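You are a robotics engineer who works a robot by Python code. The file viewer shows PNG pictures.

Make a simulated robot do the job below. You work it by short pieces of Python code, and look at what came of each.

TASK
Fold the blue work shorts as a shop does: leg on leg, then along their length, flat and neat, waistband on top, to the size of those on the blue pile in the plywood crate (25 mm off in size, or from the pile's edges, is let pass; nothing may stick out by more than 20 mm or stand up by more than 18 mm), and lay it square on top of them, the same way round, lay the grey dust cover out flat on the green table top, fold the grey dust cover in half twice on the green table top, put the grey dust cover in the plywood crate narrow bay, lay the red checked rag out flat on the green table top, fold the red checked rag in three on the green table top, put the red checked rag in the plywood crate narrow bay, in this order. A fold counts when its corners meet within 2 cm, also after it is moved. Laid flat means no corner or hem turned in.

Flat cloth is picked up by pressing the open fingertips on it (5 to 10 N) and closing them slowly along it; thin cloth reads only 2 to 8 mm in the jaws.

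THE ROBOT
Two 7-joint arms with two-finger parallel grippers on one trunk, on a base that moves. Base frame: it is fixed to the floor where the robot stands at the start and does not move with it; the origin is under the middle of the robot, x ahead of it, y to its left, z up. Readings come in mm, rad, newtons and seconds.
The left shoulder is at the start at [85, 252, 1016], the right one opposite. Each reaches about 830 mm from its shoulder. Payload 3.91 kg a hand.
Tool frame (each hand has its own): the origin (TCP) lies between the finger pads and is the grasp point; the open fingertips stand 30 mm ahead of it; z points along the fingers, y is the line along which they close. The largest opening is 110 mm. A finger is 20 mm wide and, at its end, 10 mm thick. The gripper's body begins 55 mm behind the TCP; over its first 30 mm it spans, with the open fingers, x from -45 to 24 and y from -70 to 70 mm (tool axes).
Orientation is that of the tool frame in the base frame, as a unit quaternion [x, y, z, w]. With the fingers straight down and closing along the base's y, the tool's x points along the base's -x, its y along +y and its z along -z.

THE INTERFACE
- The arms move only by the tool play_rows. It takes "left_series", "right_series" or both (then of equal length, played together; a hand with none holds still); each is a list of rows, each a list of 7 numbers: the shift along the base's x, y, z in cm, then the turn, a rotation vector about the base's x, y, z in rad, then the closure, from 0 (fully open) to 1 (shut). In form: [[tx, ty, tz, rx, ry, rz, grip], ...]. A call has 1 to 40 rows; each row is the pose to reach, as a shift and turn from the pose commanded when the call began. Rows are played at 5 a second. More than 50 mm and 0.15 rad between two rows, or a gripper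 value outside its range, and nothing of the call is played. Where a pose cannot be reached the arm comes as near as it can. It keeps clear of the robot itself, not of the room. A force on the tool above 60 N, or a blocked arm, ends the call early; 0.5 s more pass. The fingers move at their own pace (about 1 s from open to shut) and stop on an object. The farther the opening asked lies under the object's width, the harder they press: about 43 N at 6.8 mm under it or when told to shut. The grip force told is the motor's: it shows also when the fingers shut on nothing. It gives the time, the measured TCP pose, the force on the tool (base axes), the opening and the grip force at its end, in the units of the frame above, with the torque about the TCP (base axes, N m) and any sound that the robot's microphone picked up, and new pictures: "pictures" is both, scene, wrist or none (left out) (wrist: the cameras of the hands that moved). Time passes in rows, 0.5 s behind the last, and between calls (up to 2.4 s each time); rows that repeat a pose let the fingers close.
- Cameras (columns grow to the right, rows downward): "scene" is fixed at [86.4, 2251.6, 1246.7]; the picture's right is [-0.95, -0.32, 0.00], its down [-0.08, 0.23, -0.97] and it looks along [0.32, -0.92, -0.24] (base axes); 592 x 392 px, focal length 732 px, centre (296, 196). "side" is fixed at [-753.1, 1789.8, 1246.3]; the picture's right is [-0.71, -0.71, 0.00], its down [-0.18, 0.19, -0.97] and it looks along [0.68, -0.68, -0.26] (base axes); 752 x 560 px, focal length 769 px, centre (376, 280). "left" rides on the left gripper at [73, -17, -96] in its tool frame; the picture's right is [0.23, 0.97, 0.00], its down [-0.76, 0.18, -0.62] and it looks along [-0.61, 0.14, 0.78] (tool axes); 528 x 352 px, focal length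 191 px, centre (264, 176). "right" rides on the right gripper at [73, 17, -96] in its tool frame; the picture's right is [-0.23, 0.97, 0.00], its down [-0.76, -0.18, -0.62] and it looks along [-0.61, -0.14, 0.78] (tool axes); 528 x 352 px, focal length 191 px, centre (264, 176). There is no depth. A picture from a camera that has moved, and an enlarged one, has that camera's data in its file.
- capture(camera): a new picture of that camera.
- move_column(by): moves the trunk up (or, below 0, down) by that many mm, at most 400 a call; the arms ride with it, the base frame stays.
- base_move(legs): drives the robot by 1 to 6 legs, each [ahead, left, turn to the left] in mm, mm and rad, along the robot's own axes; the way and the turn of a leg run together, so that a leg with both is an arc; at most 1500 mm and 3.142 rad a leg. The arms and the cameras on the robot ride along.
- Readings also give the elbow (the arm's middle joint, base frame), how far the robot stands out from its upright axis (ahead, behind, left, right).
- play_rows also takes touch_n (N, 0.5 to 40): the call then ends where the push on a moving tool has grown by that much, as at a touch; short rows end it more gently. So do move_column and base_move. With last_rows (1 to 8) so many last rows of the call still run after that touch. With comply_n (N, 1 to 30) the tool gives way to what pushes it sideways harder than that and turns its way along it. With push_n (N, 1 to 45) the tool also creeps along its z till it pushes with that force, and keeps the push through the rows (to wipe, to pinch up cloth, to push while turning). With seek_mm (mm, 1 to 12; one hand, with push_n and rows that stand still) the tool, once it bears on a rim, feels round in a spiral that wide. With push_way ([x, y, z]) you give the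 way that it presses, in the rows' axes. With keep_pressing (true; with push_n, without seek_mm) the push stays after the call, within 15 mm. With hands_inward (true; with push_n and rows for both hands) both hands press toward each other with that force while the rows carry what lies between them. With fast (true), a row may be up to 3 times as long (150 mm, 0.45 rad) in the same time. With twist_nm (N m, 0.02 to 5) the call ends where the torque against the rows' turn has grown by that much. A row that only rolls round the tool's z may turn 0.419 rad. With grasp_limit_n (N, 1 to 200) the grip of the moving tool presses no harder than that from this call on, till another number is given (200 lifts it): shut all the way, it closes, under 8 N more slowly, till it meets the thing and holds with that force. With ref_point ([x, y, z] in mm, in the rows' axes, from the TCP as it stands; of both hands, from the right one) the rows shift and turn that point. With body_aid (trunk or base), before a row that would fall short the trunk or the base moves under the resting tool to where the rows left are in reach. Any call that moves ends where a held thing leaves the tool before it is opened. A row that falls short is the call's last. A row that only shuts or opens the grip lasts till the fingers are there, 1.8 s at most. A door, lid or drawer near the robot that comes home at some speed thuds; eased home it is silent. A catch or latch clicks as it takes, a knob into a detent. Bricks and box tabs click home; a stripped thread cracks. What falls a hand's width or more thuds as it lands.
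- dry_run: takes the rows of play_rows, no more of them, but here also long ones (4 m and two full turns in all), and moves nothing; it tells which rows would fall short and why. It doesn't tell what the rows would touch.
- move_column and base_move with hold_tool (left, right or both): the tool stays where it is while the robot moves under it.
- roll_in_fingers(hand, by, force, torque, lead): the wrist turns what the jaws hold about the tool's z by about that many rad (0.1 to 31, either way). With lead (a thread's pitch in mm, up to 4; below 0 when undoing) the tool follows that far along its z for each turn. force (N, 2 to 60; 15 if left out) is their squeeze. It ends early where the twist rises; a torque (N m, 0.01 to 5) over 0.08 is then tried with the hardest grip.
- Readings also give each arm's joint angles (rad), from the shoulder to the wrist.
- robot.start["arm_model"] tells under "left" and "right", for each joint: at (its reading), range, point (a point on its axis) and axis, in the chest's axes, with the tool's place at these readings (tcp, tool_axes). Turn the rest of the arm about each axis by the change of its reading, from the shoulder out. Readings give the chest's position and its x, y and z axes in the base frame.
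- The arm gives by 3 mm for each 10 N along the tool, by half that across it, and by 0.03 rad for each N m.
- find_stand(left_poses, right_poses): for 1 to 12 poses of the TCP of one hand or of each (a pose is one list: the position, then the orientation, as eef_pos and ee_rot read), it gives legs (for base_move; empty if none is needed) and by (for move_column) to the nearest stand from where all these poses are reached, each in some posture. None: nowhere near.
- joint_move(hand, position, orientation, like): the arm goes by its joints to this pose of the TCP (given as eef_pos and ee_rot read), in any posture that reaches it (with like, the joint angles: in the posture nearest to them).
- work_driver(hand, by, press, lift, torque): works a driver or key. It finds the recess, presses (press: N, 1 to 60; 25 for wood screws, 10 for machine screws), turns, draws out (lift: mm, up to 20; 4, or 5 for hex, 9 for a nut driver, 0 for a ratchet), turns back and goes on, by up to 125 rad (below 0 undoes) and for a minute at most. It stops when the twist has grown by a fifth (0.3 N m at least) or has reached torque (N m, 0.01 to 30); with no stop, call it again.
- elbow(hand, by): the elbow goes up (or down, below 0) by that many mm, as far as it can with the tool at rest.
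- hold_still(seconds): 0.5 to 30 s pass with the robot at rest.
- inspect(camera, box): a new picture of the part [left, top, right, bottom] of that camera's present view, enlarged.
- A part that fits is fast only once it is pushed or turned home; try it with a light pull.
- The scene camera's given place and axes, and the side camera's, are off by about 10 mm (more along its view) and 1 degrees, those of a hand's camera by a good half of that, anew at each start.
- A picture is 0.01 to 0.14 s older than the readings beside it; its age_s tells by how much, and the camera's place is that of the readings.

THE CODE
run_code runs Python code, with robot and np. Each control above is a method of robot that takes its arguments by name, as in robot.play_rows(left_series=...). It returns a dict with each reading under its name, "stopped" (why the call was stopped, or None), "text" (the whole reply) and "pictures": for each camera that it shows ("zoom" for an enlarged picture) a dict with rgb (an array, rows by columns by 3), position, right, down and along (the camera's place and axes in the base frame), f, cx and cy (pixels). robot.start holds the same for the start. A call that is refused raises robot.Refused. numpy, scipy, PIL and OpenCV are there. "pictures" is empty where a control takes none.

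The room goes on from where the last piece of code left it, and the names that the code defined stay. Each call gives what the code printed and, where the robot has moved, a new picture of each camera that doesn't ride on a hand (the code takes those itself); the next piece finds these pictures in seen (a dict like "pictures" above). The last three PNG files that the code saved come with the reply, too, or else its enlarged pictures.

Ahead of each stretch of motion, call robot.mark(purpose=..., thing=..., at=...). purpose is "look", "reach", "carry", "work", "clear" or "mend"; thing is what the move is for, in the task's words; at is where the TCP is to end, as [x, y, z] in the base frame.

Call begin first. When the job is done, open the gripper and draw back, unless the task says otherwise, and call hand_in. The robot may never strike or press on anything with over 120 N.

Request:
begin()

```text
The code runs in /workdir/runs/start0.
clock: 0.0
left_eef_pos: [474.3, 147.6, 1114.1]
left_ee_rot: [0.001, 1.0, -0.002, 0.001]
left_force: [0.0, 0.0, 0.0]
left_moment: [0.0, 0.0, 0.0]
left_opening: 110.2
left_grasp_force: 0.0
left_joint angles: [2.822, 0.538, -1.578, 1.571, 2.142, -1.873, 1.119]
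left_elbow: [326.1, 396.9, 1196.0]
right_eef_pos: [335.6, -144.0, 1083.6]
right_ee_rot: [-0.001, 1.0, -0.003, -0.001]
right_force: [0.0, 0.0, 0.0]
right_moment: [0.0, 0.0, 0.0]
right_opening: 110.2
right_grasp_force: 0.1
right_joint angles: [2.763, 0.667, -1.323, 2.08, -0.846, 1.834, -1.571]
right_elbow: [313.9, -435.1, 1176.0]
trunk travel left (down, up): [-275.0, 239.0]
robot x, y, heading: [-0.4, 0.8, -0.001]
stands out: [520.0, 320.0, 460.0, 500.0]
chest position: [68.2, -0.0, 1027.0]
chest axes: [[0.8203, 0.0, -0.572], [0.0, 1.0, 0.0], [0.572, 0.0, 0.8203]]
at 0 s; pictures: scene, side
```

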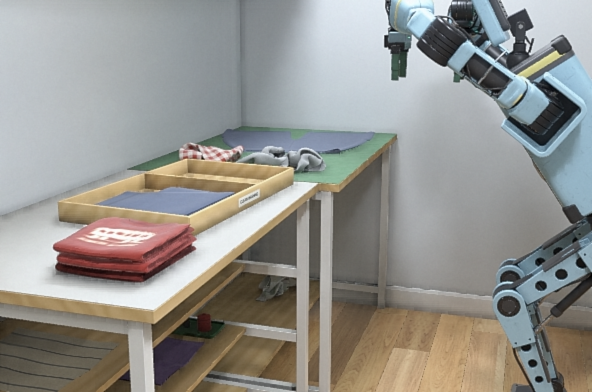

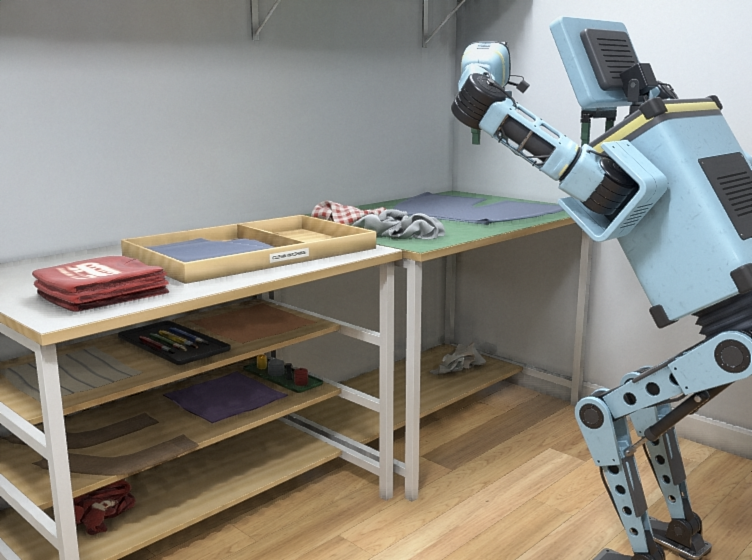

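```python
import numpy as np, cv2, json
from PIL import Image
print(robot.start.keys())
print(robot.start['arm_model'])
def save(p,name,scale=1):
    im=Image.fromarray(p['rgb'])
    if scale!=1: im=im.resize((int(im.width*scale),int(im.height*scale)),Image.BICUBIC)
    im.save(name)
L0=robot.capture(camera='left')['pictures']['left']
R0=robot.capture(camera='right')['pictures']['right']
save(L0,'L0.png',2);save(R0,'R0.png',2)
for p in (L0,R0): print({k:v for k,v in p.items() if k!='rgb'})
for k,p in robot.start['pictures'].items(): print(k,{k:v for k,v in p.items() if k!='rgb'})
```

```text
dict_keys(['stopped', 'text', 'clock', 'left_eef_pos', 'left_ee_rot', 'left_force', 'left_moment', 'left_opening', 'left_grasp_force', 'left_joint angles', 'left_elbow', 'right_eef_pos', 'right_ee_rot', 'right_force', 'right_moment', 'right_opening', 'right_grasp_force', 'right_joint angles', 'right_elbow', 'trunk travel left (down, up)', 'robot x, y, heading', 'stands out', 'chest position', 'chest axes', 'pictures', 'arm_model'])
{'left': {'at': [2.82255, 0.53843, -1.5783, 1.57132, 2.14082, -1.87221, 1.11876], 'range': [[-1.15192, 2.96706], [-0.40143, 2.56563], [-2.56563, 2.56563], [0.03491, 2.51327], [-2.86234, 2.86234], [-2.00713, 2.00713], [-3.00197, 3.00197]], 'point': [[20.0, 182.0, 0.0], [20.0, 252.0, 0.0], [46.9, 303.2, 81.4], [114.6, 396.9, 285.8], [139.2, 327.8, 357.9], [174.3, 148.4, 459.0], [205.8, 148.2, 414.0]], 'axis': [[0.0, -1.0, 0.0], [-0.9495, 0.0, 0.3136], [-0.2693, -0.5127, -0.8152], [0.9483, 0.0064, -0.3172], [-0.1677, 0.8588, -0.484], [-0.7386, -0.4347, -0.5153], [-0.5738, 0.0039, 0.819]], 'slides': [False, False, False, False, False, False, False], 'tcp': [283.3, 147.7, 303.4], 'tool_axes': [[-0.819, 0.0024, -0.5738], [0.0042, 1.0, -0.0018], [0.5738, -0.0039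, -0.819]]}, 'right': {'at': [2.76321, 0.66672, -1.32226, 2.08096, -0.84666, 1.83504, -1.57097], 'range': [[-1.15192, 2.96706], [-0.40143, 2.56563], [-2.56563, 2.56563], [0.03491, 2.51327], [-2.86234, 2.86234], [-2.00713, 2.00713], [-3.00197, 3.00197]], 'point': [[20.0, -182.0, 0.0], [20.0, -252.0, 0.0], [49.0, -313.7, 72.9], [116.4, -434.9, 262.5], [109.4, -345.0, 311.6], [78.4, -143.0, 355.2], [109.8, -143.3, 310.1]], 'axis': [[0.0, -1.0, 0.0], [0.9292, 0.0, -0.3695], [0.2904, -0.6184, 0.7303], [-0.9569, -0.1934, 0.2167], [-0.148, 0.9667, 0.2088], [-0.8211, -0.0024, -0.5708], [0.5708, -0.0054, -0.8211]], 'slides': [False, False, False, False, False, False, False], 'tcp': [186.9, -144.0, 199.2], 'tool_axes': [[-0.8211, -0.0026, -0.5708], [0.001, 1.0, -0.0059], [0.5708, -0.0054, -0.8211]]}}
{'position': array([ 401.5,  131.2, 1209.2]), 'right': array([-0.2247,  0.9744, -0.0029]), 'down': array([0.7609, 0.1773, 0.6242]), 'along': array([ 0.6087,  0.138 , -0.7813]), 'f': 190.6, 'cx': 264.0, 'cy': 176.0, 'age_s': 0.033}
{'position': array([ 263.2, -126.8, 1179.3]), 'right': array([ 0.2246,  0.9744, -0.0043]), 'down': array([ 0.7631, -0.1732,  0.6227]), 'along': array([ 0.606 , -0.1431, -0.7825]), 'f': 190.6, 'cx': 264.0, 'cy': 176.0, 'age_s': 0.023}
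scene {'position': array([  86.4, 2251.6, 1246.7]), 'right': array([-0.9459, -0.3244,  0.    ]), 'down': array([-0.0772,  0.2251, -0.9713]), 'along': array([ 0.3151, -0.9187, -0.238 ]), 'f': 731.5, 'cx': 296.0, 'cy': 196.0, 'age_s': 0.079}
right {'position': array([ 263.2, -126.8, 1179.3]), 'right': array([ 0.2246,  0.9744, -0.0043]), 'down': array([ 0.7631, -0.1732,  0.6227]), 'along': array([ 0.606 , -0.1431, -0.7825]), 'f': 190.6, 'cx': 264.0, 'cy': 176.0, 'age_s': 0.023}
left {'position': array([ 401.5,  131.2, 1209.2]), 'right': array([-0.2247,  0.9744, -0.0029]), 'down': array([0.7609, 0.1773, 0.6242]), 'along': array([ 0.6087,  0.138 , -0.7813]), 'f': 190.6, 'cx': 264.0, 'cy': 176.0, 'age_s': 0.033}
side {'position': array([-753.1, 1789.8, 1246.3]), 'right': array([-0.7076, -0.7067,  0.    ]), 'down': array([-0.185 ,  0.1852, -0.9651]), 'along': array([ 0.682 , -0.6829, -0.2618]), 'f': 769.3, 'cx': 376.0, 'cy': 280.0, 'age_s': 0.119}
at 0 s; pictures: L0.png, R0.png
```

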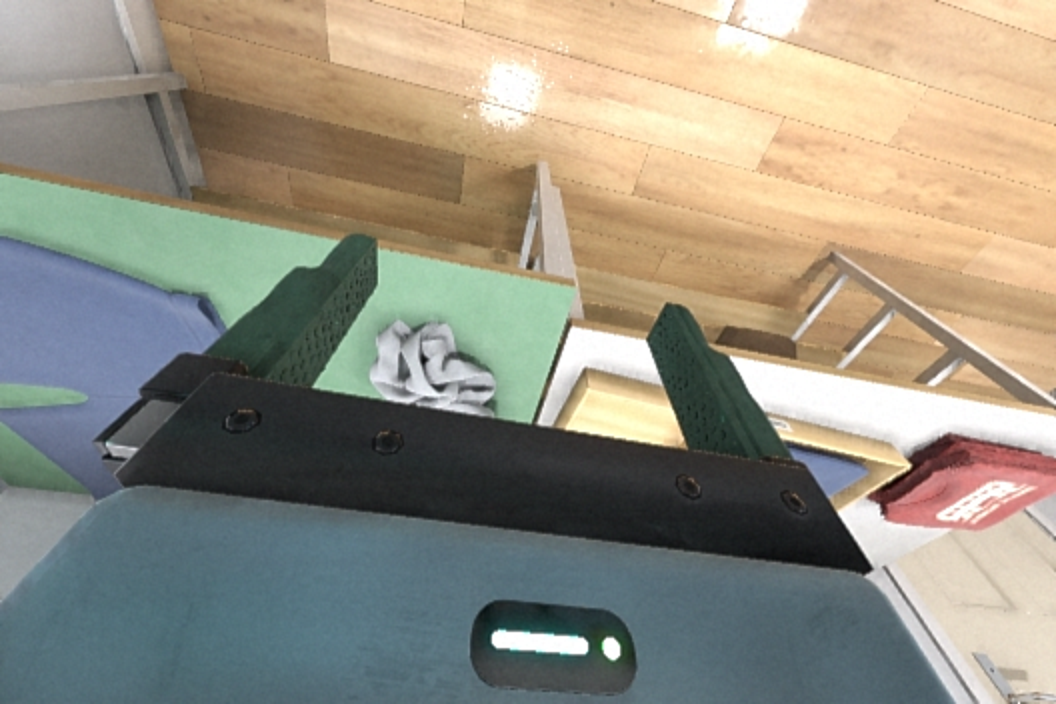

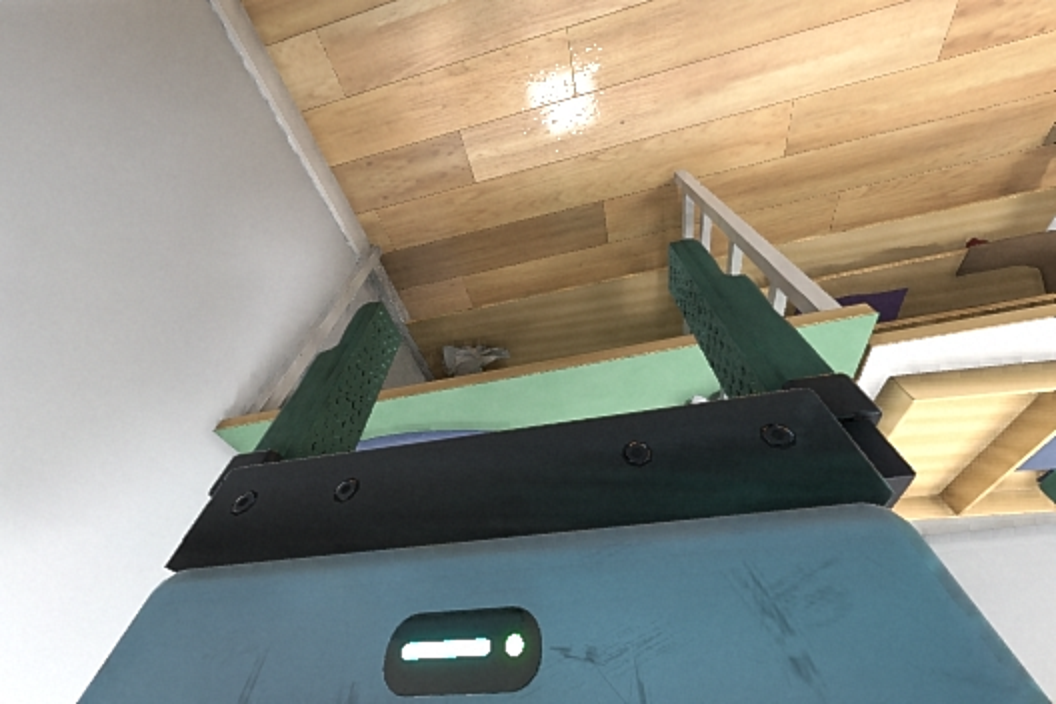

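```python
def zoom(cam,box,name=None):
    r=robot.inspect(camera=cam,box=box)
    p=r['pictures']['zoom']
    if name: save(p,name)
    return p
z1=zoom('scene',[120,100,410,230],'z1.png')
z2=zoom('side',[290,160,600,290],'z2.png')
z3=zoom('side',[100,190,400,310],'z3.png')
print({k:v for k,v in z1.items() if k!='rgb'}, z1['rgb'].shape)
```

```text
{'position': array([  86.4, 2251.6, 1246.7]), 'right': array([-0.9459, -0.3244,  0.    ]), 'down': array([-0.0772,  0.2251, -0.9713]), 'along': array([ 0.3151, -0.9187, -0.238 ]), 'f': 1493.2, 'cx': 359.3, 'cy': 259.3, 'age_s': 0.079} (392, 592, 3)
at 0 s; pictures: z1.png, z2.png, z3.png
```

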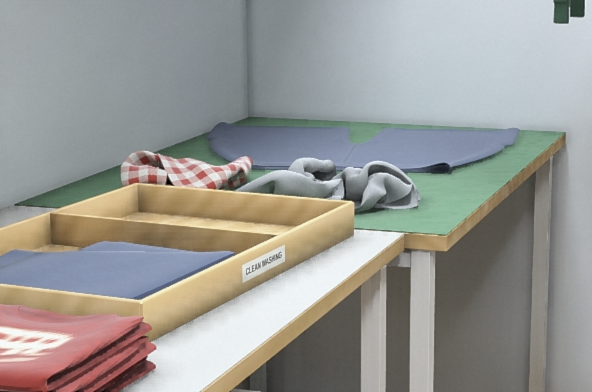

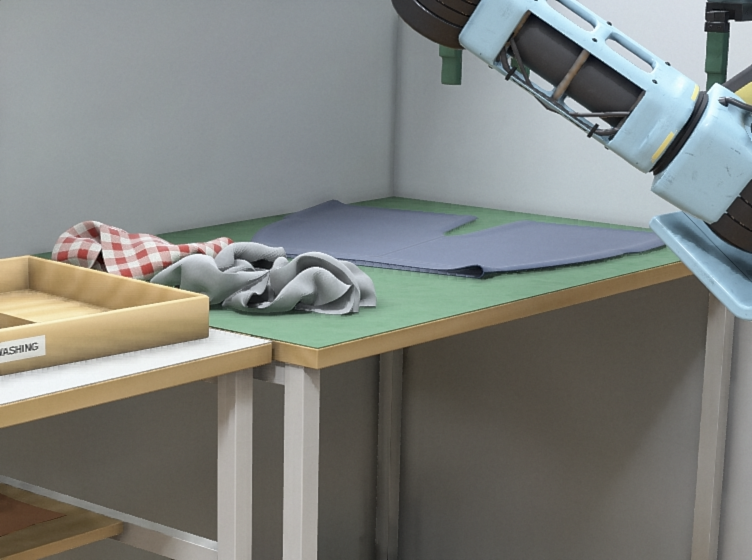

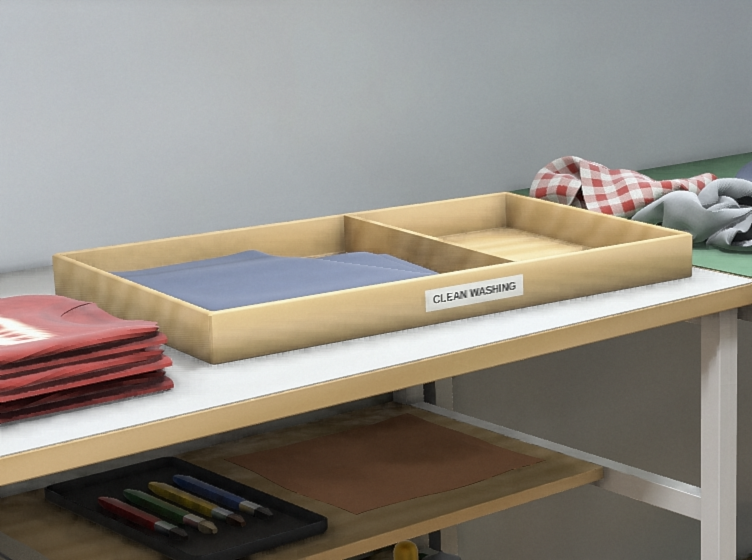

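```python
def ray(p,u,v):
    d=np.array(p['along'])+np.array(p['right'])*(u-p['cx'])/p['f']+np.array(p['down'])*(v-p['cy'])/p['f']
    return np.array(p['position'],float),d/np.linalg.norm(d)
def proj(p,X):
    X=np.asarray(X,float); d=X-np.array(p['position'])
    z=d@np.array(p['along'])
    return np.stack([p['cx']+p['f']*(d@np.array(p['right']))/z,p['cy']+p['f']*(d@np.array(p['down']))/z],-1)
def onz(p,u,v,z):
    o,d=ray(p,u,v); return o+d*(z-o[2])/d[2]
def tri(obs):
    A=np.zeros((3,3));b=np.zeros(3)
    for p,u,v in obs:
        o,d=ray(p,u,v);M=np.eye(3)-np.outer(d,d);A+=M;b+=M@o
    X=np.linalg.solve(A,b)
    return X.round(1),[round(float(np.linalg.norm(np.cross(X-ray(p,u,v)[0],ray(p,u,v)[1]))),1) for p,u,v in obs]
np.set_printoptions(suppress=True,precision=3,linewidth=150)
print('green near-left',tri([(z1,447,236),(z2,318,349)]),tri([(z1,447,236),(z2,318,349),(L0,576/2,287/2),(R0,877/2,316/2)]),tri([(L0,576/2,287/2),(R0,877/2,316/2)]))
print('green near-right',tri([(z1,565,133),(R0,215/2,431/2)]))
print('green far-right',tri([(z1,249,117),(z2,394,197)]))
print('crate near-right top',tri([(z1,354,202),(z2,208,294)]),tri([(z1,354,202),(z2,208,294),(L0,586/2,369/2),(R0,890/2,376/2)]))
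print('crate near-left top',tri([(z1,142,302),(z3,211,313)]))
print('crate far-right top',tri([(z1,136,183),(z3,506,192)]))
```

```text
green near-left (array([654.5, 199.5, 755. ]), [5.8, 5.8]) (array([628.2, 245.1, 766.3]), [14.8, 11.5, 2.1, 4.1]) (array([625. , 246.3, 767. ]), [0.9, 0.9])
green near-right (array([ 663.4, -779.6,  755.7]), [16.7, 16.7])
green far-right (array([1424.7, -874.6,  740.6]), [9.8, 9.8])
crate near-right top (array([778.4, 257. , 809.6]), [4.7, 4.7]) (array([743.2, 290.5, 803.3]), [29.8, 11.3, 11.1, 29.1])
crate near-left top (array([809. , 864. , 815.3]), [4.9, 4.9])
crate far-right top (array([1143. ,  228.3,  807.4]), [7.0, 7.0])
at 0 s; pictures: none, as the robot has not moved
```

```python
def ortho(p,z,xr,yr,s=1.0,grid=100):
    # image: up=+x, left=+y
    xs=np.arange(xr[1],xr[0],-1/s); ys=np.arange(yr[1],yr[0],-1/s)
    X,Y=np.meshgrid(xs,ys,indexing='ij')
    P=np.stack([X,Y,np.full_like(X,z)],-1)
    uv=proj(p,P).astype(np.float32)
    dz=(P-np.array(p['position']))@np.array(p['along'])
    uv[dz<=0]=-1000
    im=cv2.remap(p['rgb'],uv[...,0]-0.5,uv[...,1]-0.5,cv2.INTER_CUBIC)
    im=np.ascontiguousarray(im)
    if grid: im=addgrid(im,xr,yr,s,grid)
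    return im
def addgrid(im,xr,yr,s,grid):
    ov=im.copy()
    for x in np.arange(np.ceil(xr[0]/grid)*grid,xr[1],grid):
        r=int(round((xr[1]-x)*s)); cv2.line(ov,(0,r),(im.shape[1],r),(255,255,0),1)
    for y in np.arange(np.ceil(yr[0]/grid)*grid,yr[1],grid):
        c=int(round((yr[1]-y)*s)); cv2.line(ov,(c,0),(c,im.shape[0]),(255,255,0),1)
    im=cv2.addWeighted(ov,0.35,im,0.65,0)
    for x in np.arange(np.ceil(xr[0]/grid)*grid,xr[1],grid):
        r=int(round((xr[1]-x)*s)); cv2.putText(im,str(int(x)),(2,r-2),cv2.FONT_HERSHEY_SIMPLEX,0.4,(255,0,255),1)
    for y in np.arange(np.ceil(yr[0]/grid)*grid,yr[1],grid):
        c=int(round((yr[1]-y)*s)); cv2.putText(im,str(int(y)),(c+2,12),cv2.FONT_HERSHEY_SIMPLEX,0.4,(255,0,255),1)
    return im
def sv(im,name): Image.fromarray(im).save(name)
sv(ortho(L0,766,(550,1500),(-900,1000),0.6),'o1.png')
sv(ortho(z2,755,(550,1500),(-900,400),0.8),'o2.png')
sv(ortho(z1,755,(550,1500),(-900,400),0.8),'o3.png')
```

```text
at 0 s; pictures: o1.png, o2.png, o3.png
```

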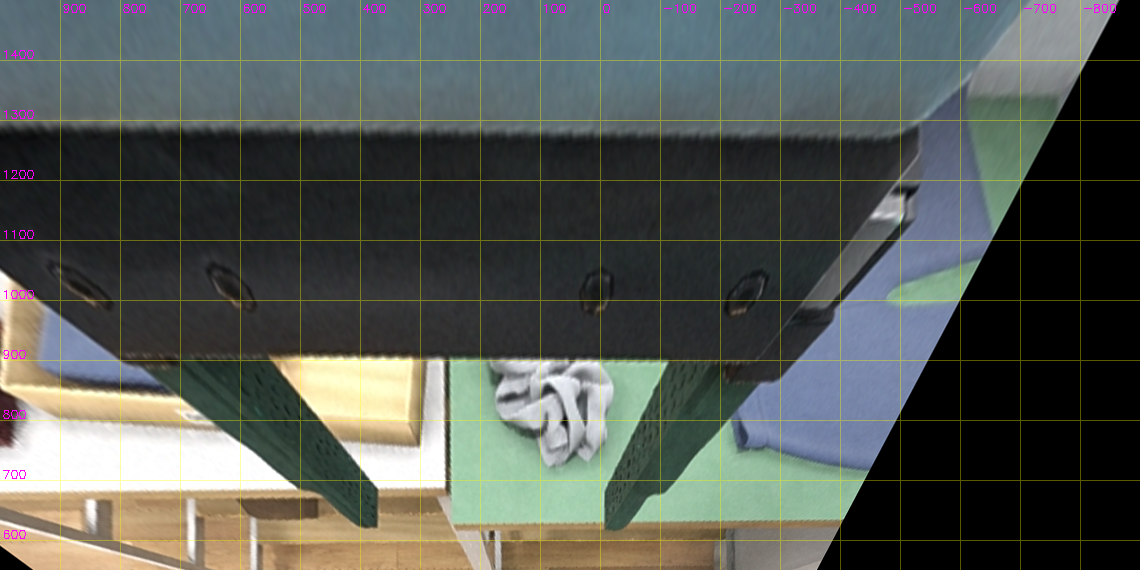

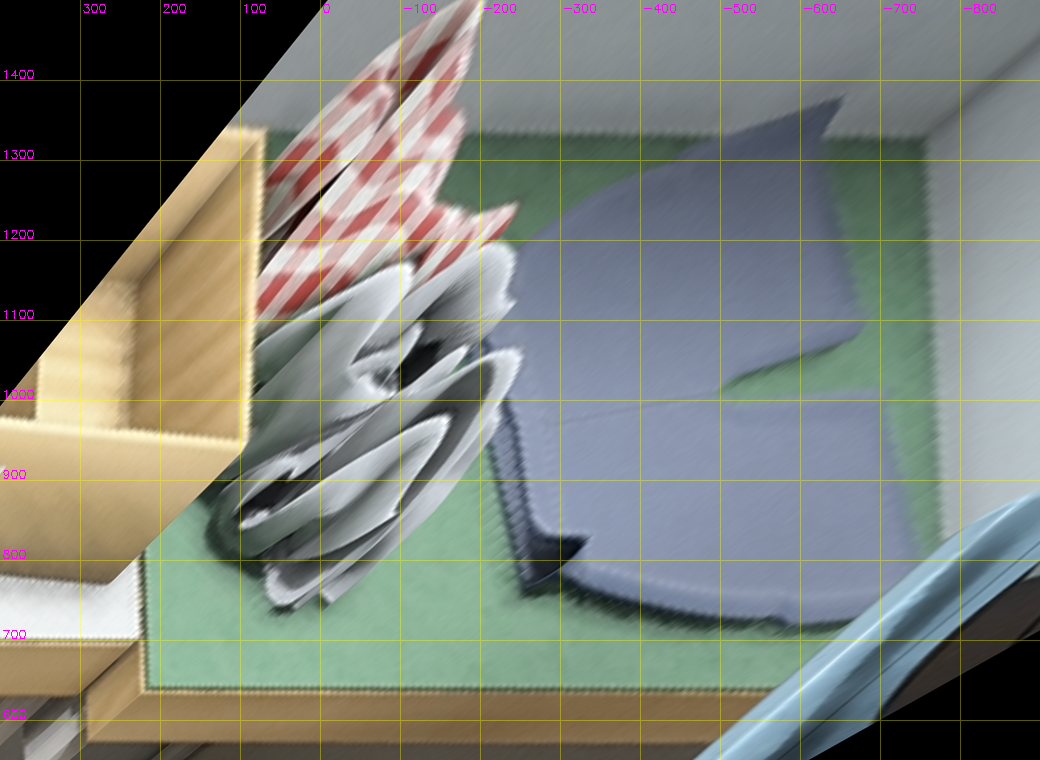

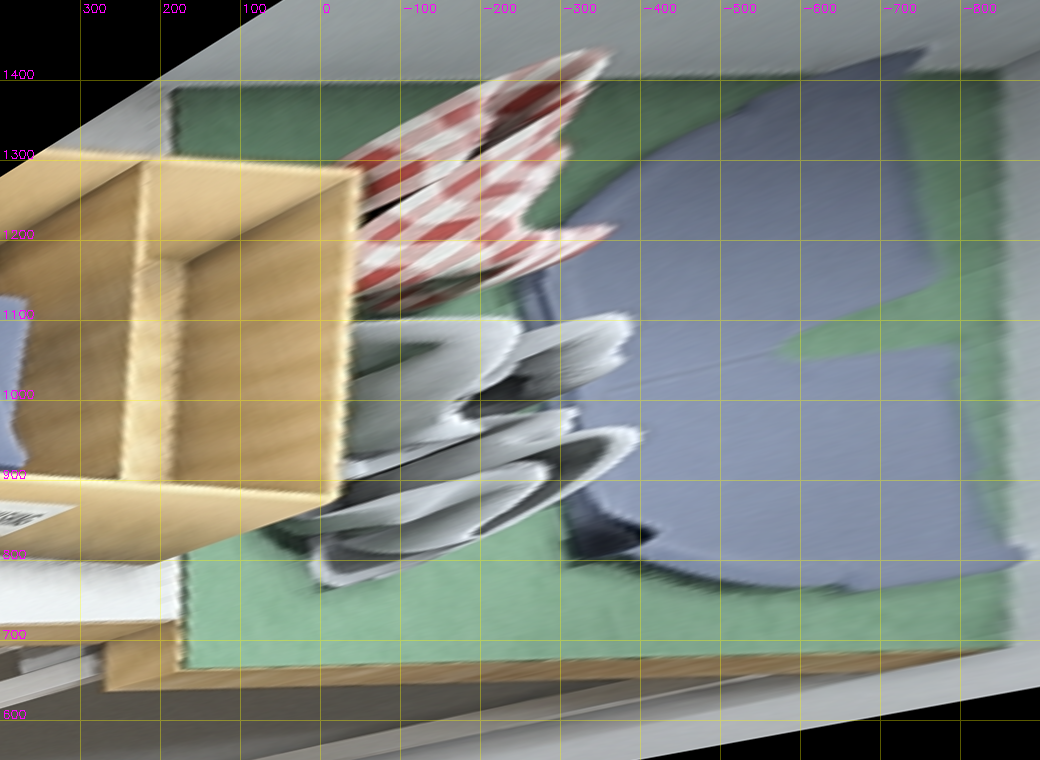

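```python
S0=robot.start['pictures']['scene']; D0=robot.start['pictures']['side']
print('knee',tri([(S0,510,305),(D0,592,414)]))
print('knee far',tri([(S0,510,275),(D0,640,385)]))
print('hip',tri([(D0,738,356),(S0,610,245)]))
print('foot',onz(D0,610,552,200),onz(D0,610,552,300))
print('legfoot L',tri([(L0,543/2,162/2),(R0,680/2,172/2)]), onz(R0,375/2,248/2,0), onz(L0,200/2,185/2,0))
for z in (100,150,200): print('shelf',z,onz(R0,400/2,322/2,z),onz(R0,668/2,270/2,z),onz(D0,520,368,z),onz(D0,420,418,z))
print('rag under',tri([(D0,460,360),(R0,472/2,358/2)]))
print('wall base',onz(R0,360/2,255/2,0),onz(R0,225/2,0,0))
zs=zoom('side',[500,300,752,560],'z1.png')
zs=zoom('scene',[440,200,592,392],'z2.png')
zs=zoom('side',[340,250,640,520],'z3.png')
from scipy.spatial.transform import Rotation as Rot
Rdown=Rot.from_quat([0,1,0,0])
def pose(p,R): return list(map(float,p))+list(map(float,R.as_quat()))
for tilt in (0,0.5,0.8):
    R=Rot.from_rotvec([0,-tilt,0])*Rdown
    r=robot.find_stand(left_poses=[pose([1180,-180,780],R)],right_poses=[pose([1280,-600,780],R)])
    print(tilt,r['text'])
```

```text
knee (array([143.9, 101.8, 399.5]), [7.3, 7.3])
knee far (array([ 158.9, -192.3,  389.8]), [9.4, 9.4])
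hip (array([-129. ,  -92.2,  568.9]), [3.2, 3.2])
foot [-56.715 345.562 200.   ] [-123.272  483.595  300.   ]
legfoot L (array([642. , 233.1, -16.4]), [7.6, 7.6]) [ 644.857 -730.847    0.   ] [ 940.102 -762.935    0.   ]
shelf 100 [ 875.011 -720.572  100.   ] [879.647 169.489 100.   ] [ 874.235 -655.566  100.   ] [850.271 -29.047 100.   ]
shelf 150 [ 846.668 -693.065  150.   ] [851.09  155.763 150.   ] [ 803.253 -548.903  150.   ] [780.334  50.289 150.   ]
shelf 200 [ 818.325 -665.558  200.   ] [822.532 142.037 200.   ] [ 732.271 -442.239  200.   ] [710.397 129.624 200.   ]
rag under (array([1073.4, -524.9,  114.1]), [2.6, 2.6])
wall base [ 656.072 -790.457    0.   ] [  21.805 -786.677    0.   ]
0 legs: None
by: None
0.5 legs: [[600.0, -300.0, 0.0]]
by: 100.0
0.8 legs: [[600.0, -300.0, 0.0]]
by: 100.0
at 0 s; pictures: scene, side, z1.png, z2.png, z3.png
```

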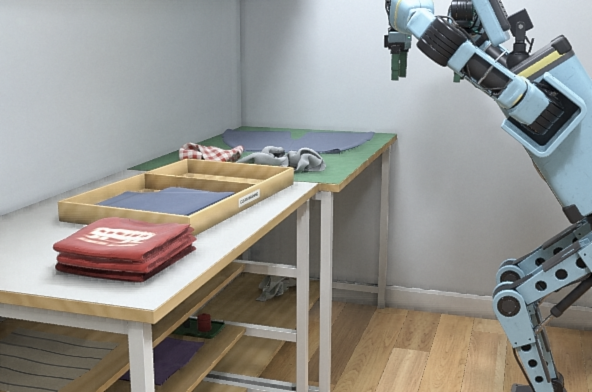

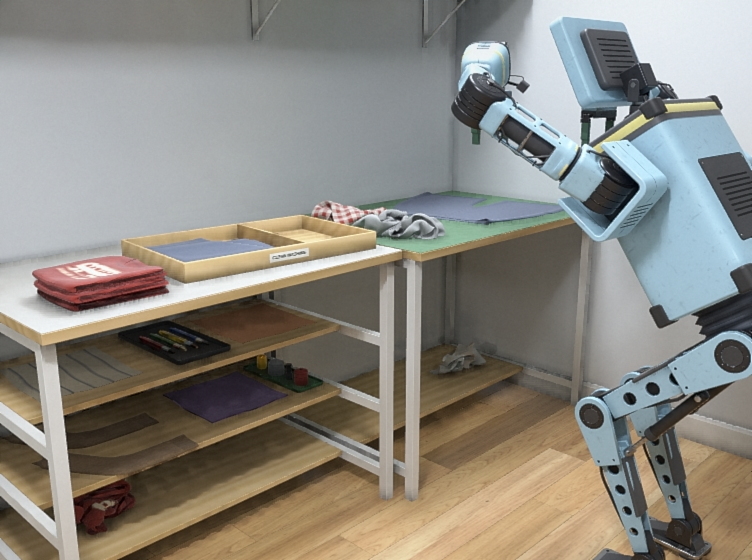

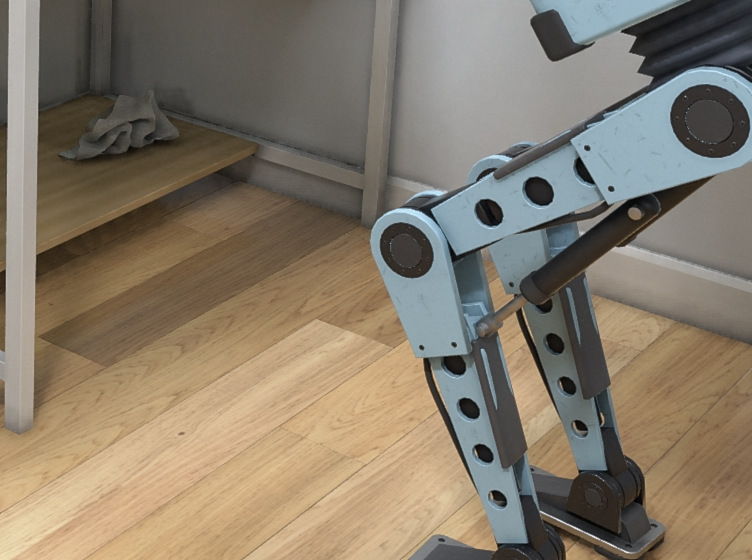

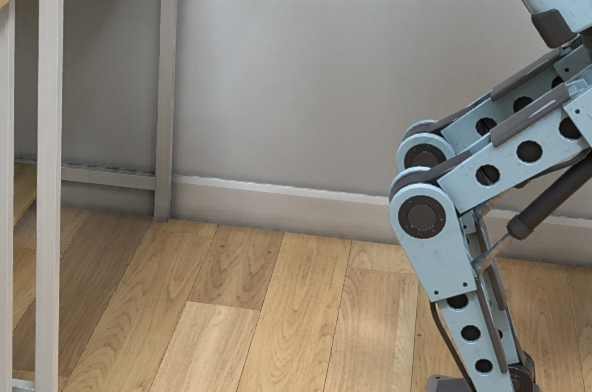

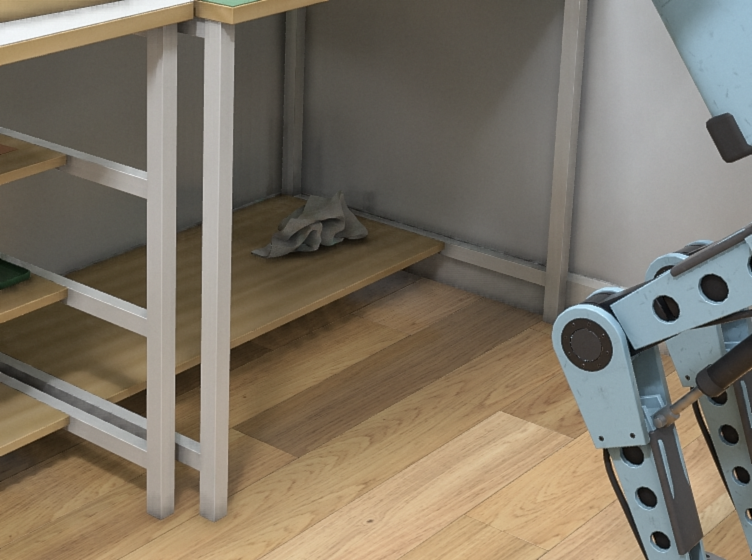

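```python
def ony(p,u,v,y):
    o,d=ray(p,u,v); return o+d*(y-o[1])/d[1]
za=zoom('side',[440,0,752,340],'z1.png')
zb=zoom('scene',[370,0,592,240],'z2.png')
print(za['rgb'].shape,zb['rgb'].shape)
for nm,P in [('LT',[474.3,147.6,1114.1-30]),('RT',[335.6,-144,1083.6-30]),('chest',[68,0,1027])]:
    print(nm,proj(za,P),proj(zb,P))
print(tri([(S0,572,212),(D0,660,317)]))
for y in (130,160): print(ony(D0,652,312,y),ony(S0,565,208,y),ony(D0,590,180,y))
```

```text
(560, 752, 3) (392, 592, 3)
LT [317.625 223.951] [288.6   122.881]
RT [490.163 237.236] [386.691 129.508]
chest [603.709 274.042] [530.951 155.136]
(array([ -5.7,  94.5, 697.3]), [9.5, 9.5])
[ -1.706 130.    706.678] [ 16.639 130.    725.821] [182.299 130.    995.834]
[-15.287 160.    716.431] [ 17.625 160.    733.186] [ 165.392  160.    1000.361]
at 0 s; pictures: z1.png, z2.png
```

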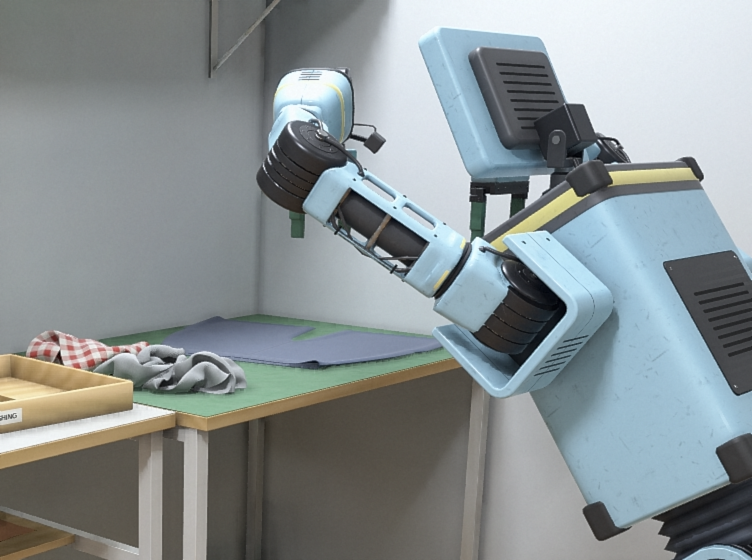

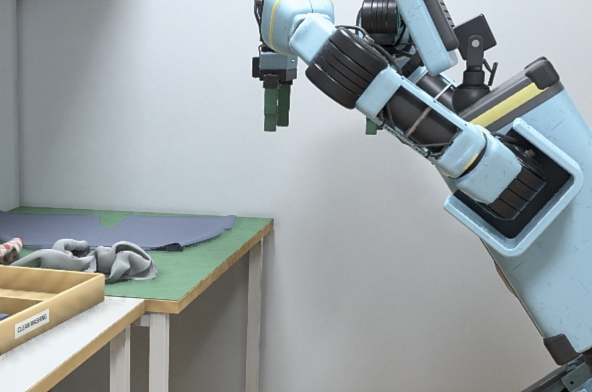

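```python
pa=zoom('scene',[90,165,240,235],'z1.png')
pb=zoom('side',[140,215,290,285],'z2.png')
pc=zoom('left',[370,190,470,270],'z3.png')
```

```text
at 0 s; pictures: z1.png, z2.png, z3.png
```

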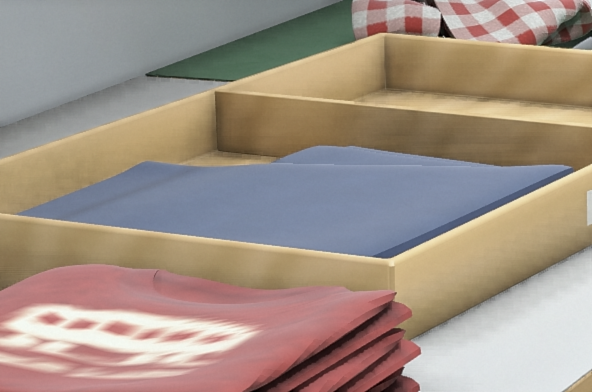

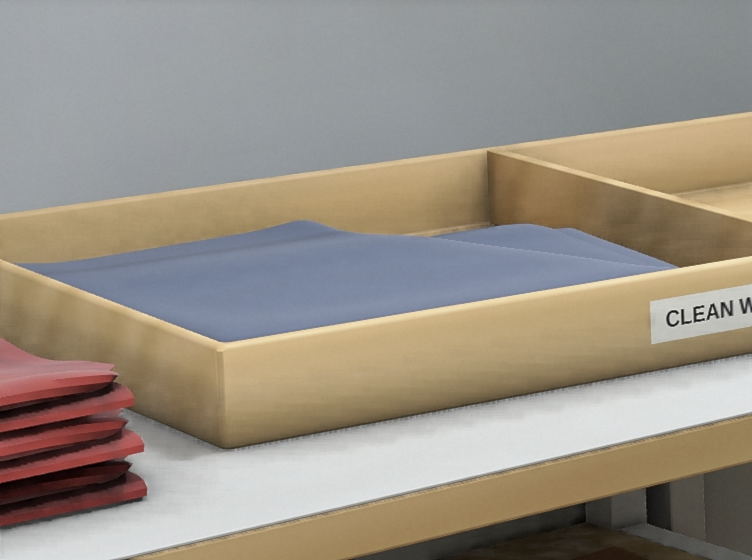

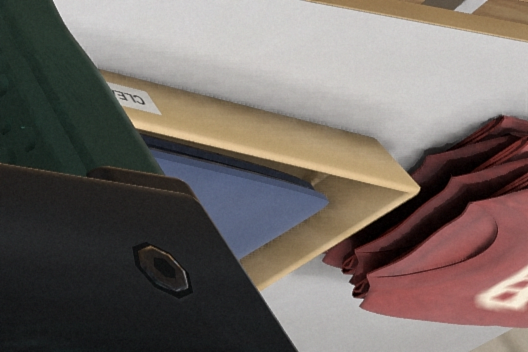

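```python
sa=zoom('scene',[215,110,385,180],'z1.png')
sb=zoom('side',[380,175,570,245],'z2.png')
sc=zoom('left',[0,105,150,255],'z3.png')
```

```text
at 0 s; pictures: z1.png, z2.png, z3.png
```

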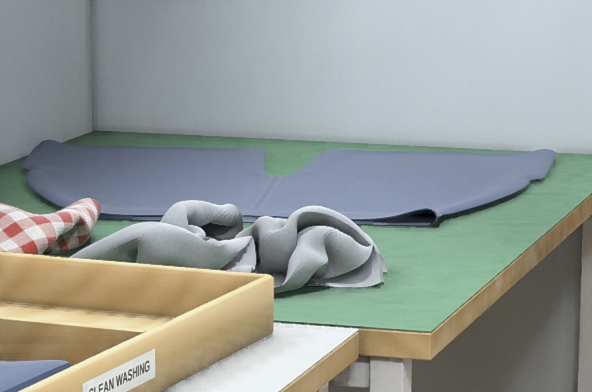

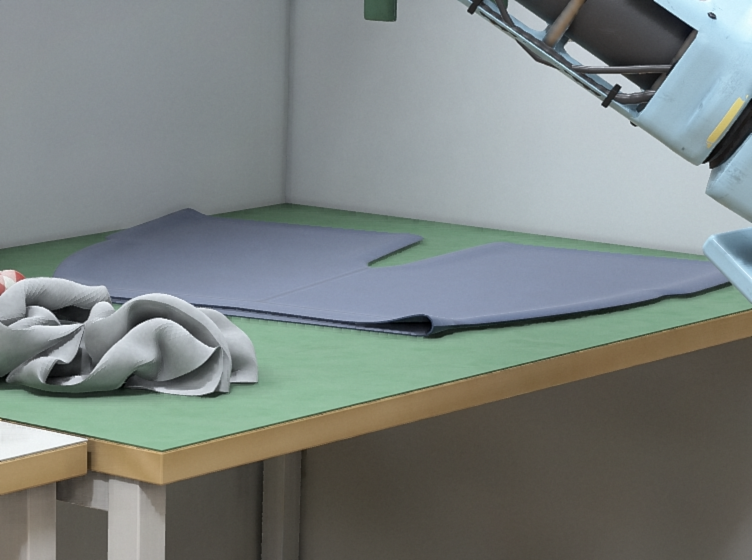

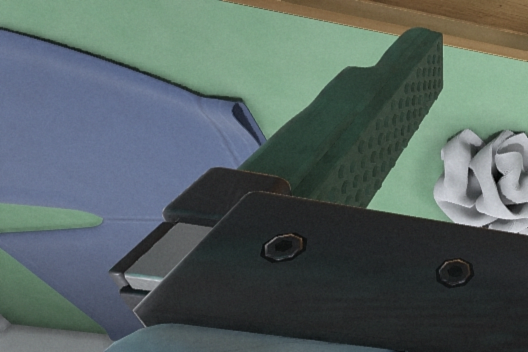

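```python
lz=zoom('left',[250,70,370,220],'z1.png')
rz=zoom('right',[408,140,528,270],'z2.png')
rz2=zoom('right',[90,100,230,240],'z3.png')
```

```text
at 0 s; pictures: z1.png, z2.png, z3.png
```

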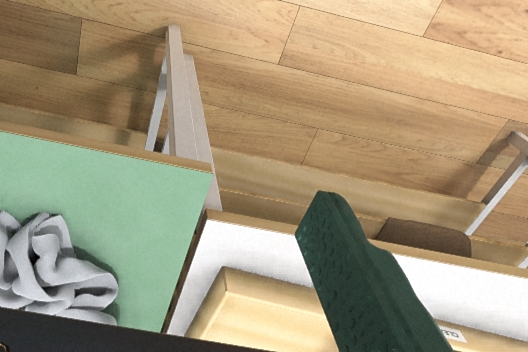

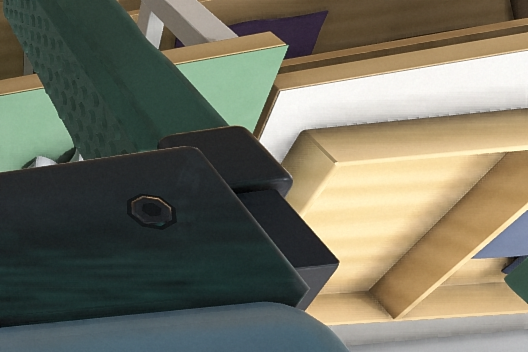

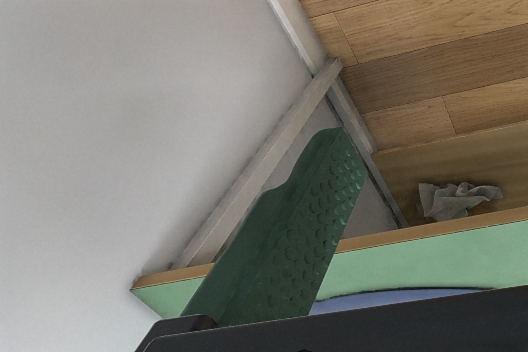

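```python
from scipy.optimize import least_squares
def corr(p,c):
    q=dict(p); R=Rot.from_rotvec(c[3:6])
    q['position']=np.array(p['position'])+c[:3]
    for k in ('right','down','along'): q[k]=R.apply(np.array(p[k]))
    return q
cam={'scene':0,'side':1,'left':2,'right':3}
obs={
'A':[('scene',sa,431,333),('side',sb,163,451),('left',lz,211,174),('right',rz,288,46)],
'B':[('scene',sa,93,131),('side',sb,287,204)],
'C':[('scene',zb,272,219),('right',rz2,130,290)],
'D':[('scene',pa,391,264),('side',pb,220,348),('left',pc,419,189)],
'E':[('scene',sa,273,277),('side',z2,208,294),('left',lz,226,291),('right',rz,335,163)],
'F':[('scene',pa,384,33),('side',z3,506,192)],
'G':[('scene',pa,216,91),('side',pb,488,150),('right',rz,398,319)],
'H':[('scene',sa,358,330),('side',sb,88,438),('left',lz,207,219),('right',rz,280,90)],
'J':[('scene',sa,283,176),('side',sb,367,265),('left',sc,103,221)],
'K':[('scene',sa,437,222),('side',sb,432,335),('left',sc,240,100)],
'Lf':[('scene',zb,270,131),('side',za,297,237)],
'foot':[('left',lz,174,26),('right',R0,680/2,172/2),('side',D0,412,500)],
}
names=list(obs)
X0=[tri([(p,u,v) for _,p,u,v in obs[n]])[0] for n in names]
def res(x):
    C=x[:24].reshape(4,6); P=x[24:].reshape(-1,3); r=[]
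    for i,n in enumerate(names):
        for c,p,u,v in obs[n]:
            q=corr(p,C[cam[c]]); d=(proj(q,P[i])-[u,v])/p['f']
            r+=list(d/(0.0012 if cam[c]<2 else 0.003))
    for i in range(4):
        r+=list(C[i,:3]/(10 if i<2 else 5))+list(C[i,3:]/(0.015 if i<2 else 0.008))
    g=lambda n:P[names.index(n)]
    r+=[(g('A')[2]-g('B')[2])/1,(g('A')[2]-g('C')[2])/1,(g('D')[2]-g('E')[2])/1,(g('F')[2]-g('E')[2])/1,(g('G')[2]-g('E')[2])/1]
    r+=list((g('Lf')-[474.3,147.6+60,1084])/4)+[g('foot')[2]/3]
    r+=[(g('C')[0]-g('A')[0])/5,(g('C')[1]-g('B')[1])/5]
    return np.array(r)
sol=least_squares(res,np.r_[np.zeros(24),np.ravel(X0)],loss='soft_l1')
CC=sol.x[:24].reshape(4,6); print(CC); print(np.round(sol.fun,1))
for n,P in zip(names,sol.x[24:].reshape(-1,3)): print(n,P.round(0))
cs=lambda p:corr(p,CC[0]); cd=lambda p:corr(p,CC[1])
print('pile',tri([(cs(pa),145,162),(cd(pb),303,220)]),tri([(cs(pa),318,146),(cd(pb),517,224)]),tri([(cs(pa),348,148),(cd(pb),570,228)]))
```

```text
[[ 8.639 13.158  2.154 -0.003  0.005 -0.015]
 [ 2.22  -1.279  0.559 -0.007 -0.002  0.002]
 [ 0.597  0.263 -2.588  0.002 -0.     0.002]
 [-1.436 -1.408  2.71   0.001 -0.015  0.002]]
[-0.4 -0.5 -0.6 -0.5  0.5 -0.1 -0.6 -0.3  0.4 -0.2 -0.5 -0.4  0.6  0.4 -0.  -0.1 -0.2  0.   0.  -0.4  0.  -0.4  0.  -0.   0.5  1.1 -0.3  0.5  0.3
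 -0.  -0.2  0.4  0.3  0.1 -0.1  0.1  0.3 -0.1  0.1  0.3  0.3  0.  -0.2  0.4 -0.2 -0.1  0.2  0.3 -0.6 -0.4  0.8  0.   0.1 -0.1  0.2  0.5 -0.6 -0.4
 -0.1 -0.1 -0.  -0.3 -0.1 -0.1  0.1  0.3 -0.3 -0.1  0.1  0.3  0.9  1.3  0.2 -0.2  0.4 -1.   0.2 -0.1  0.1 -0.4 -0.1  0.1  0.1  0.1 -0.5  0.2 -0.
  0.2 -0.3 -0.3  0.5  0.1 -1.9  0.3  0.1 -0.1  0.   0.2 -0.1 -0.2 -0.1 -0.7  0.4  2.1  0.1]
A [621. 243. 778.]
B [1327. -745.  778.]
C [ 632. -745.  778.]
D [790. 878. 826.]
E [743. 294. 826.]
F [1094.  272.  826.]
G [1109.  503.  826.]
H [680. 256. 778.]
J [ 977. -443.  787.]
K [ 734. -213.  785.]
Lf [ 473.  207. 1081.]
foot [647. 232.   1.]
pile (array([1079.8,  649.8,  809.9]), [0.2, 0.2]) (array([998.6, 563.8, 807.8]), [0.7, 0.7]) (array([992.3, 532.7, 801. ]), [0.2, 0.2])
at 0 s; pictures: none, as the robot has not moved
```

```python
a=ortho(cs(pa),807,(720,1180),(450,950),1.2,50); b=ortho(cd(pb),807,(720,1180),(450,950),1.2,50)
sv(np.hstack([a,b]),'o1.png')
a=ortho(cs(sa),784,(600,1360),(-800,-100),0.9,50); b=ortho(cd(sb),784,(600,1360),(-800,-100),0.9,50)
sv(np.hstack([a,b]),'o2.png')
```

```text
at 0 s; pictures: o1.png, o2.png
```

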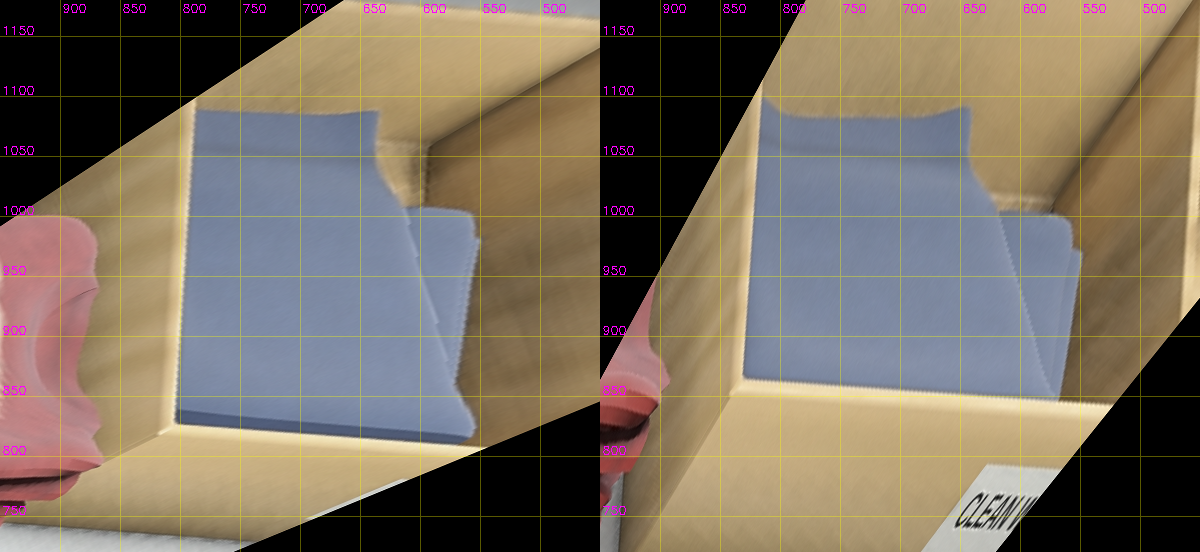

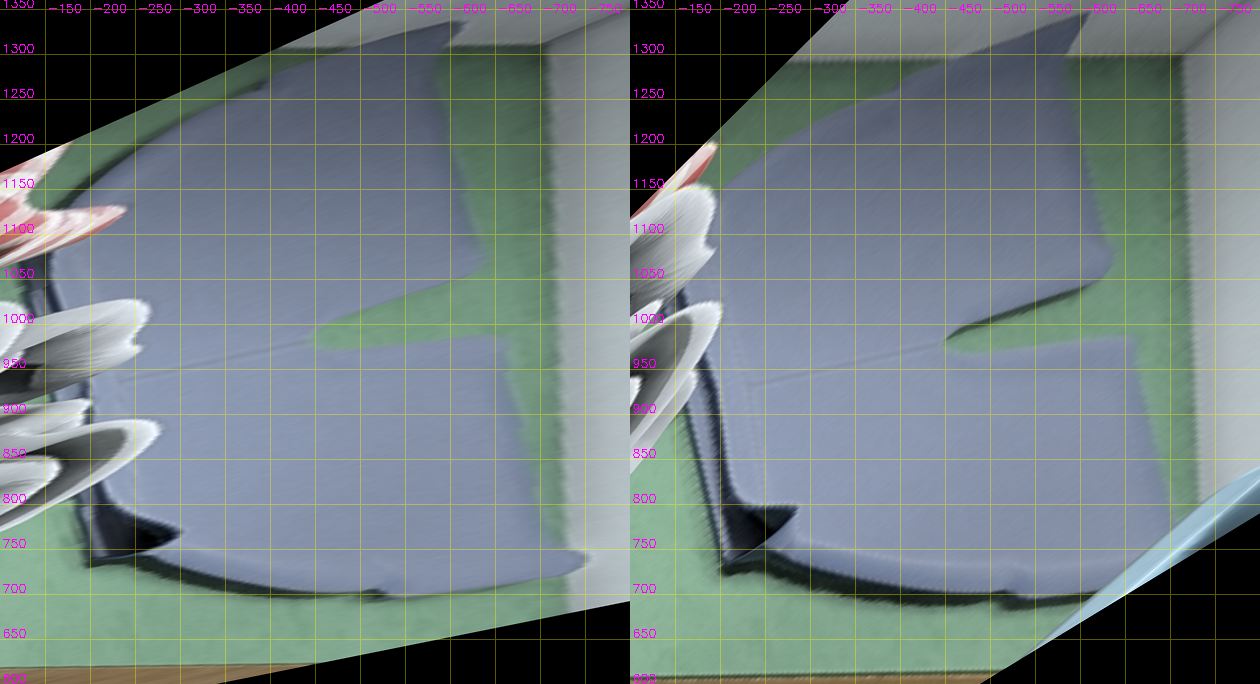

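```python
print('pile near-left',onz(pc,327,201,807))
ST=robot.start
def getpose(h,s=None):
    s=s or ST
    return np.array(s[h+'_eef_pos'],float),Rot.from_quat(s[h+'_ee_rot'])
def row_to(h,p,R,g,s=None):
    p0,R0_=getpose(h,s)
    return list((np.array(p)-p0)/10)+list((R*R0_.inv()).as_rotvec())+[g]
def ori(yaw=0,tilt=0,roll=0):
    # yaw about z; tilt>0: fingers point forward (along yawed x); roll>0: fingers point to the yawed +y
    return Rot.from_rotvec([0,0,yaw])*Rot.from_rotvec([0,-tilt,0])*Rot.from_rotvec([roll,0,0])*Rdown
B=np.array([520,-230,0])
for tilt in (0,0.3,0.5):
    r=robot.dry_run(left_series=[row_to('left',np.array([1105,-165,805])-B,ori(0.19,tilt),0.5)],right_series=[row_to('right',np.array([1260,-540,805])-B,ori(0.19,tilt),0.5)])
    print(tilt,r['text']); 
print(r.keys())
```

```text
pile near-left [843.167 858.648 807.   ]
0 right hand would fall short: row 1 (row 1: joint 7 at its end (1 is at the shoulder); short by 46.0 mm and 0.017 rad; the last pose is in reach with the trunk moved by -100.0 mm; with body_aid the robot looks for a place from which the rows are in reach)
0.3 every row is in reach
0.5 every row is in reach
dict_keys(['stopped', 'text', 'every row is in reach', 'pictures'])
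at 0 s; pictures: scene, side
```

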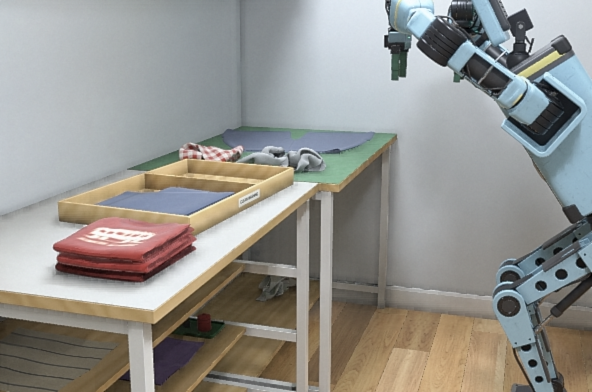

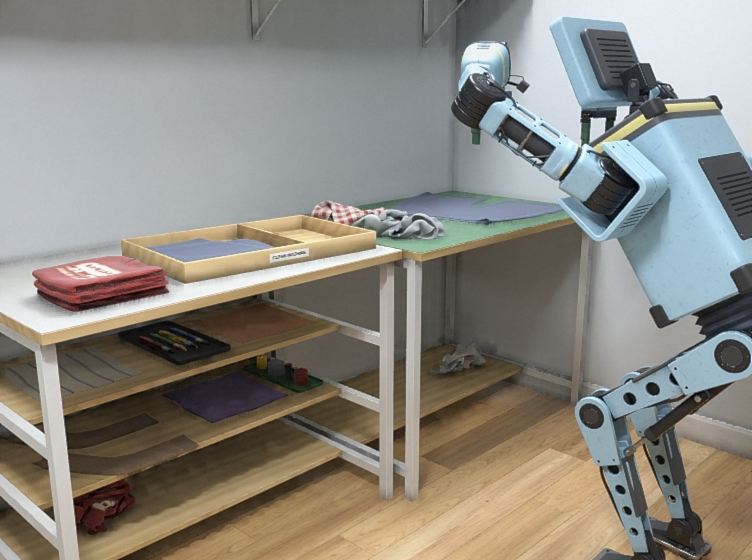

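```python
def upd(r):
    global ST
    if 'left_eef_pos' in r: ST=r
    return r
def show(r=None):
    r=r or ST
    print('stopped:',r.get('stopped'),'| base',r['robot x, y, heading'],'chest',r['chest position'],'out',r['stands out'])
    for h in ('left','right'):
        R=Rot.from_quat(r[h+'_ee_rot'])
        print(h,r[h+'_eef_pos'],'z',R.apply([0,0,1]).round(2),'y',R.apply([0,1,0]).round(2),'F',r[h+'_force'],'open',r[h+'_opening'],'gf',r[h+'_grasp_force'],'elb',r[h+'_elbow'],'q',np.round(r[h+'_joint angles'],2))
def cap(c): return robot.capture(camera=c)['pictures'][c]
robot.mark(purpose='reach',thing='blue work shorts',at=[1260,-540,805])
r=upd(robot.base_move(legs=[[330,-140,0]])); show()
L1=cap('left');R1=cap('right')
save(R1,'R.png',2)
sv(np.hstack([ortho(L1,782,(600,1380),(-800,300),0.6,100),ortho(R1,782,(600,1380),(-800,300),0.6,100)]),'o1.png')
```

```text
stopped: None | base [327.2, -142.1, -0.003] chest [398.2, -140.9, 1027.0] out [520.0, 320.0, 460.0, 500.0]
left [804.7, 5.0, 1113.6] z [ 0. -0. -1.] y [ 0.01  1.   -0.  ] F [-0.2, -0.2, 0.3] open 110.2 gf 0.1 elb [657.2, 255.1, 1196.3] q [ 2.82  0.54 -1.58  1.57  2.14 -1.87  1.12]
right [665.0, -286.0, 1083.4] z [-0.   -0.01 -1.  ] y [ 0.    1.   -0.01] F [-0.1, 0.0, 0.0] open 110.2 gf 0.1 elb [642.0, -576.9, 1176.1] q [ 2.76  0.67 -1.32  2.08 -0.85  1.83 -1.57]
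at 3 s; pictures: scene, side, R.png, o1.png
```

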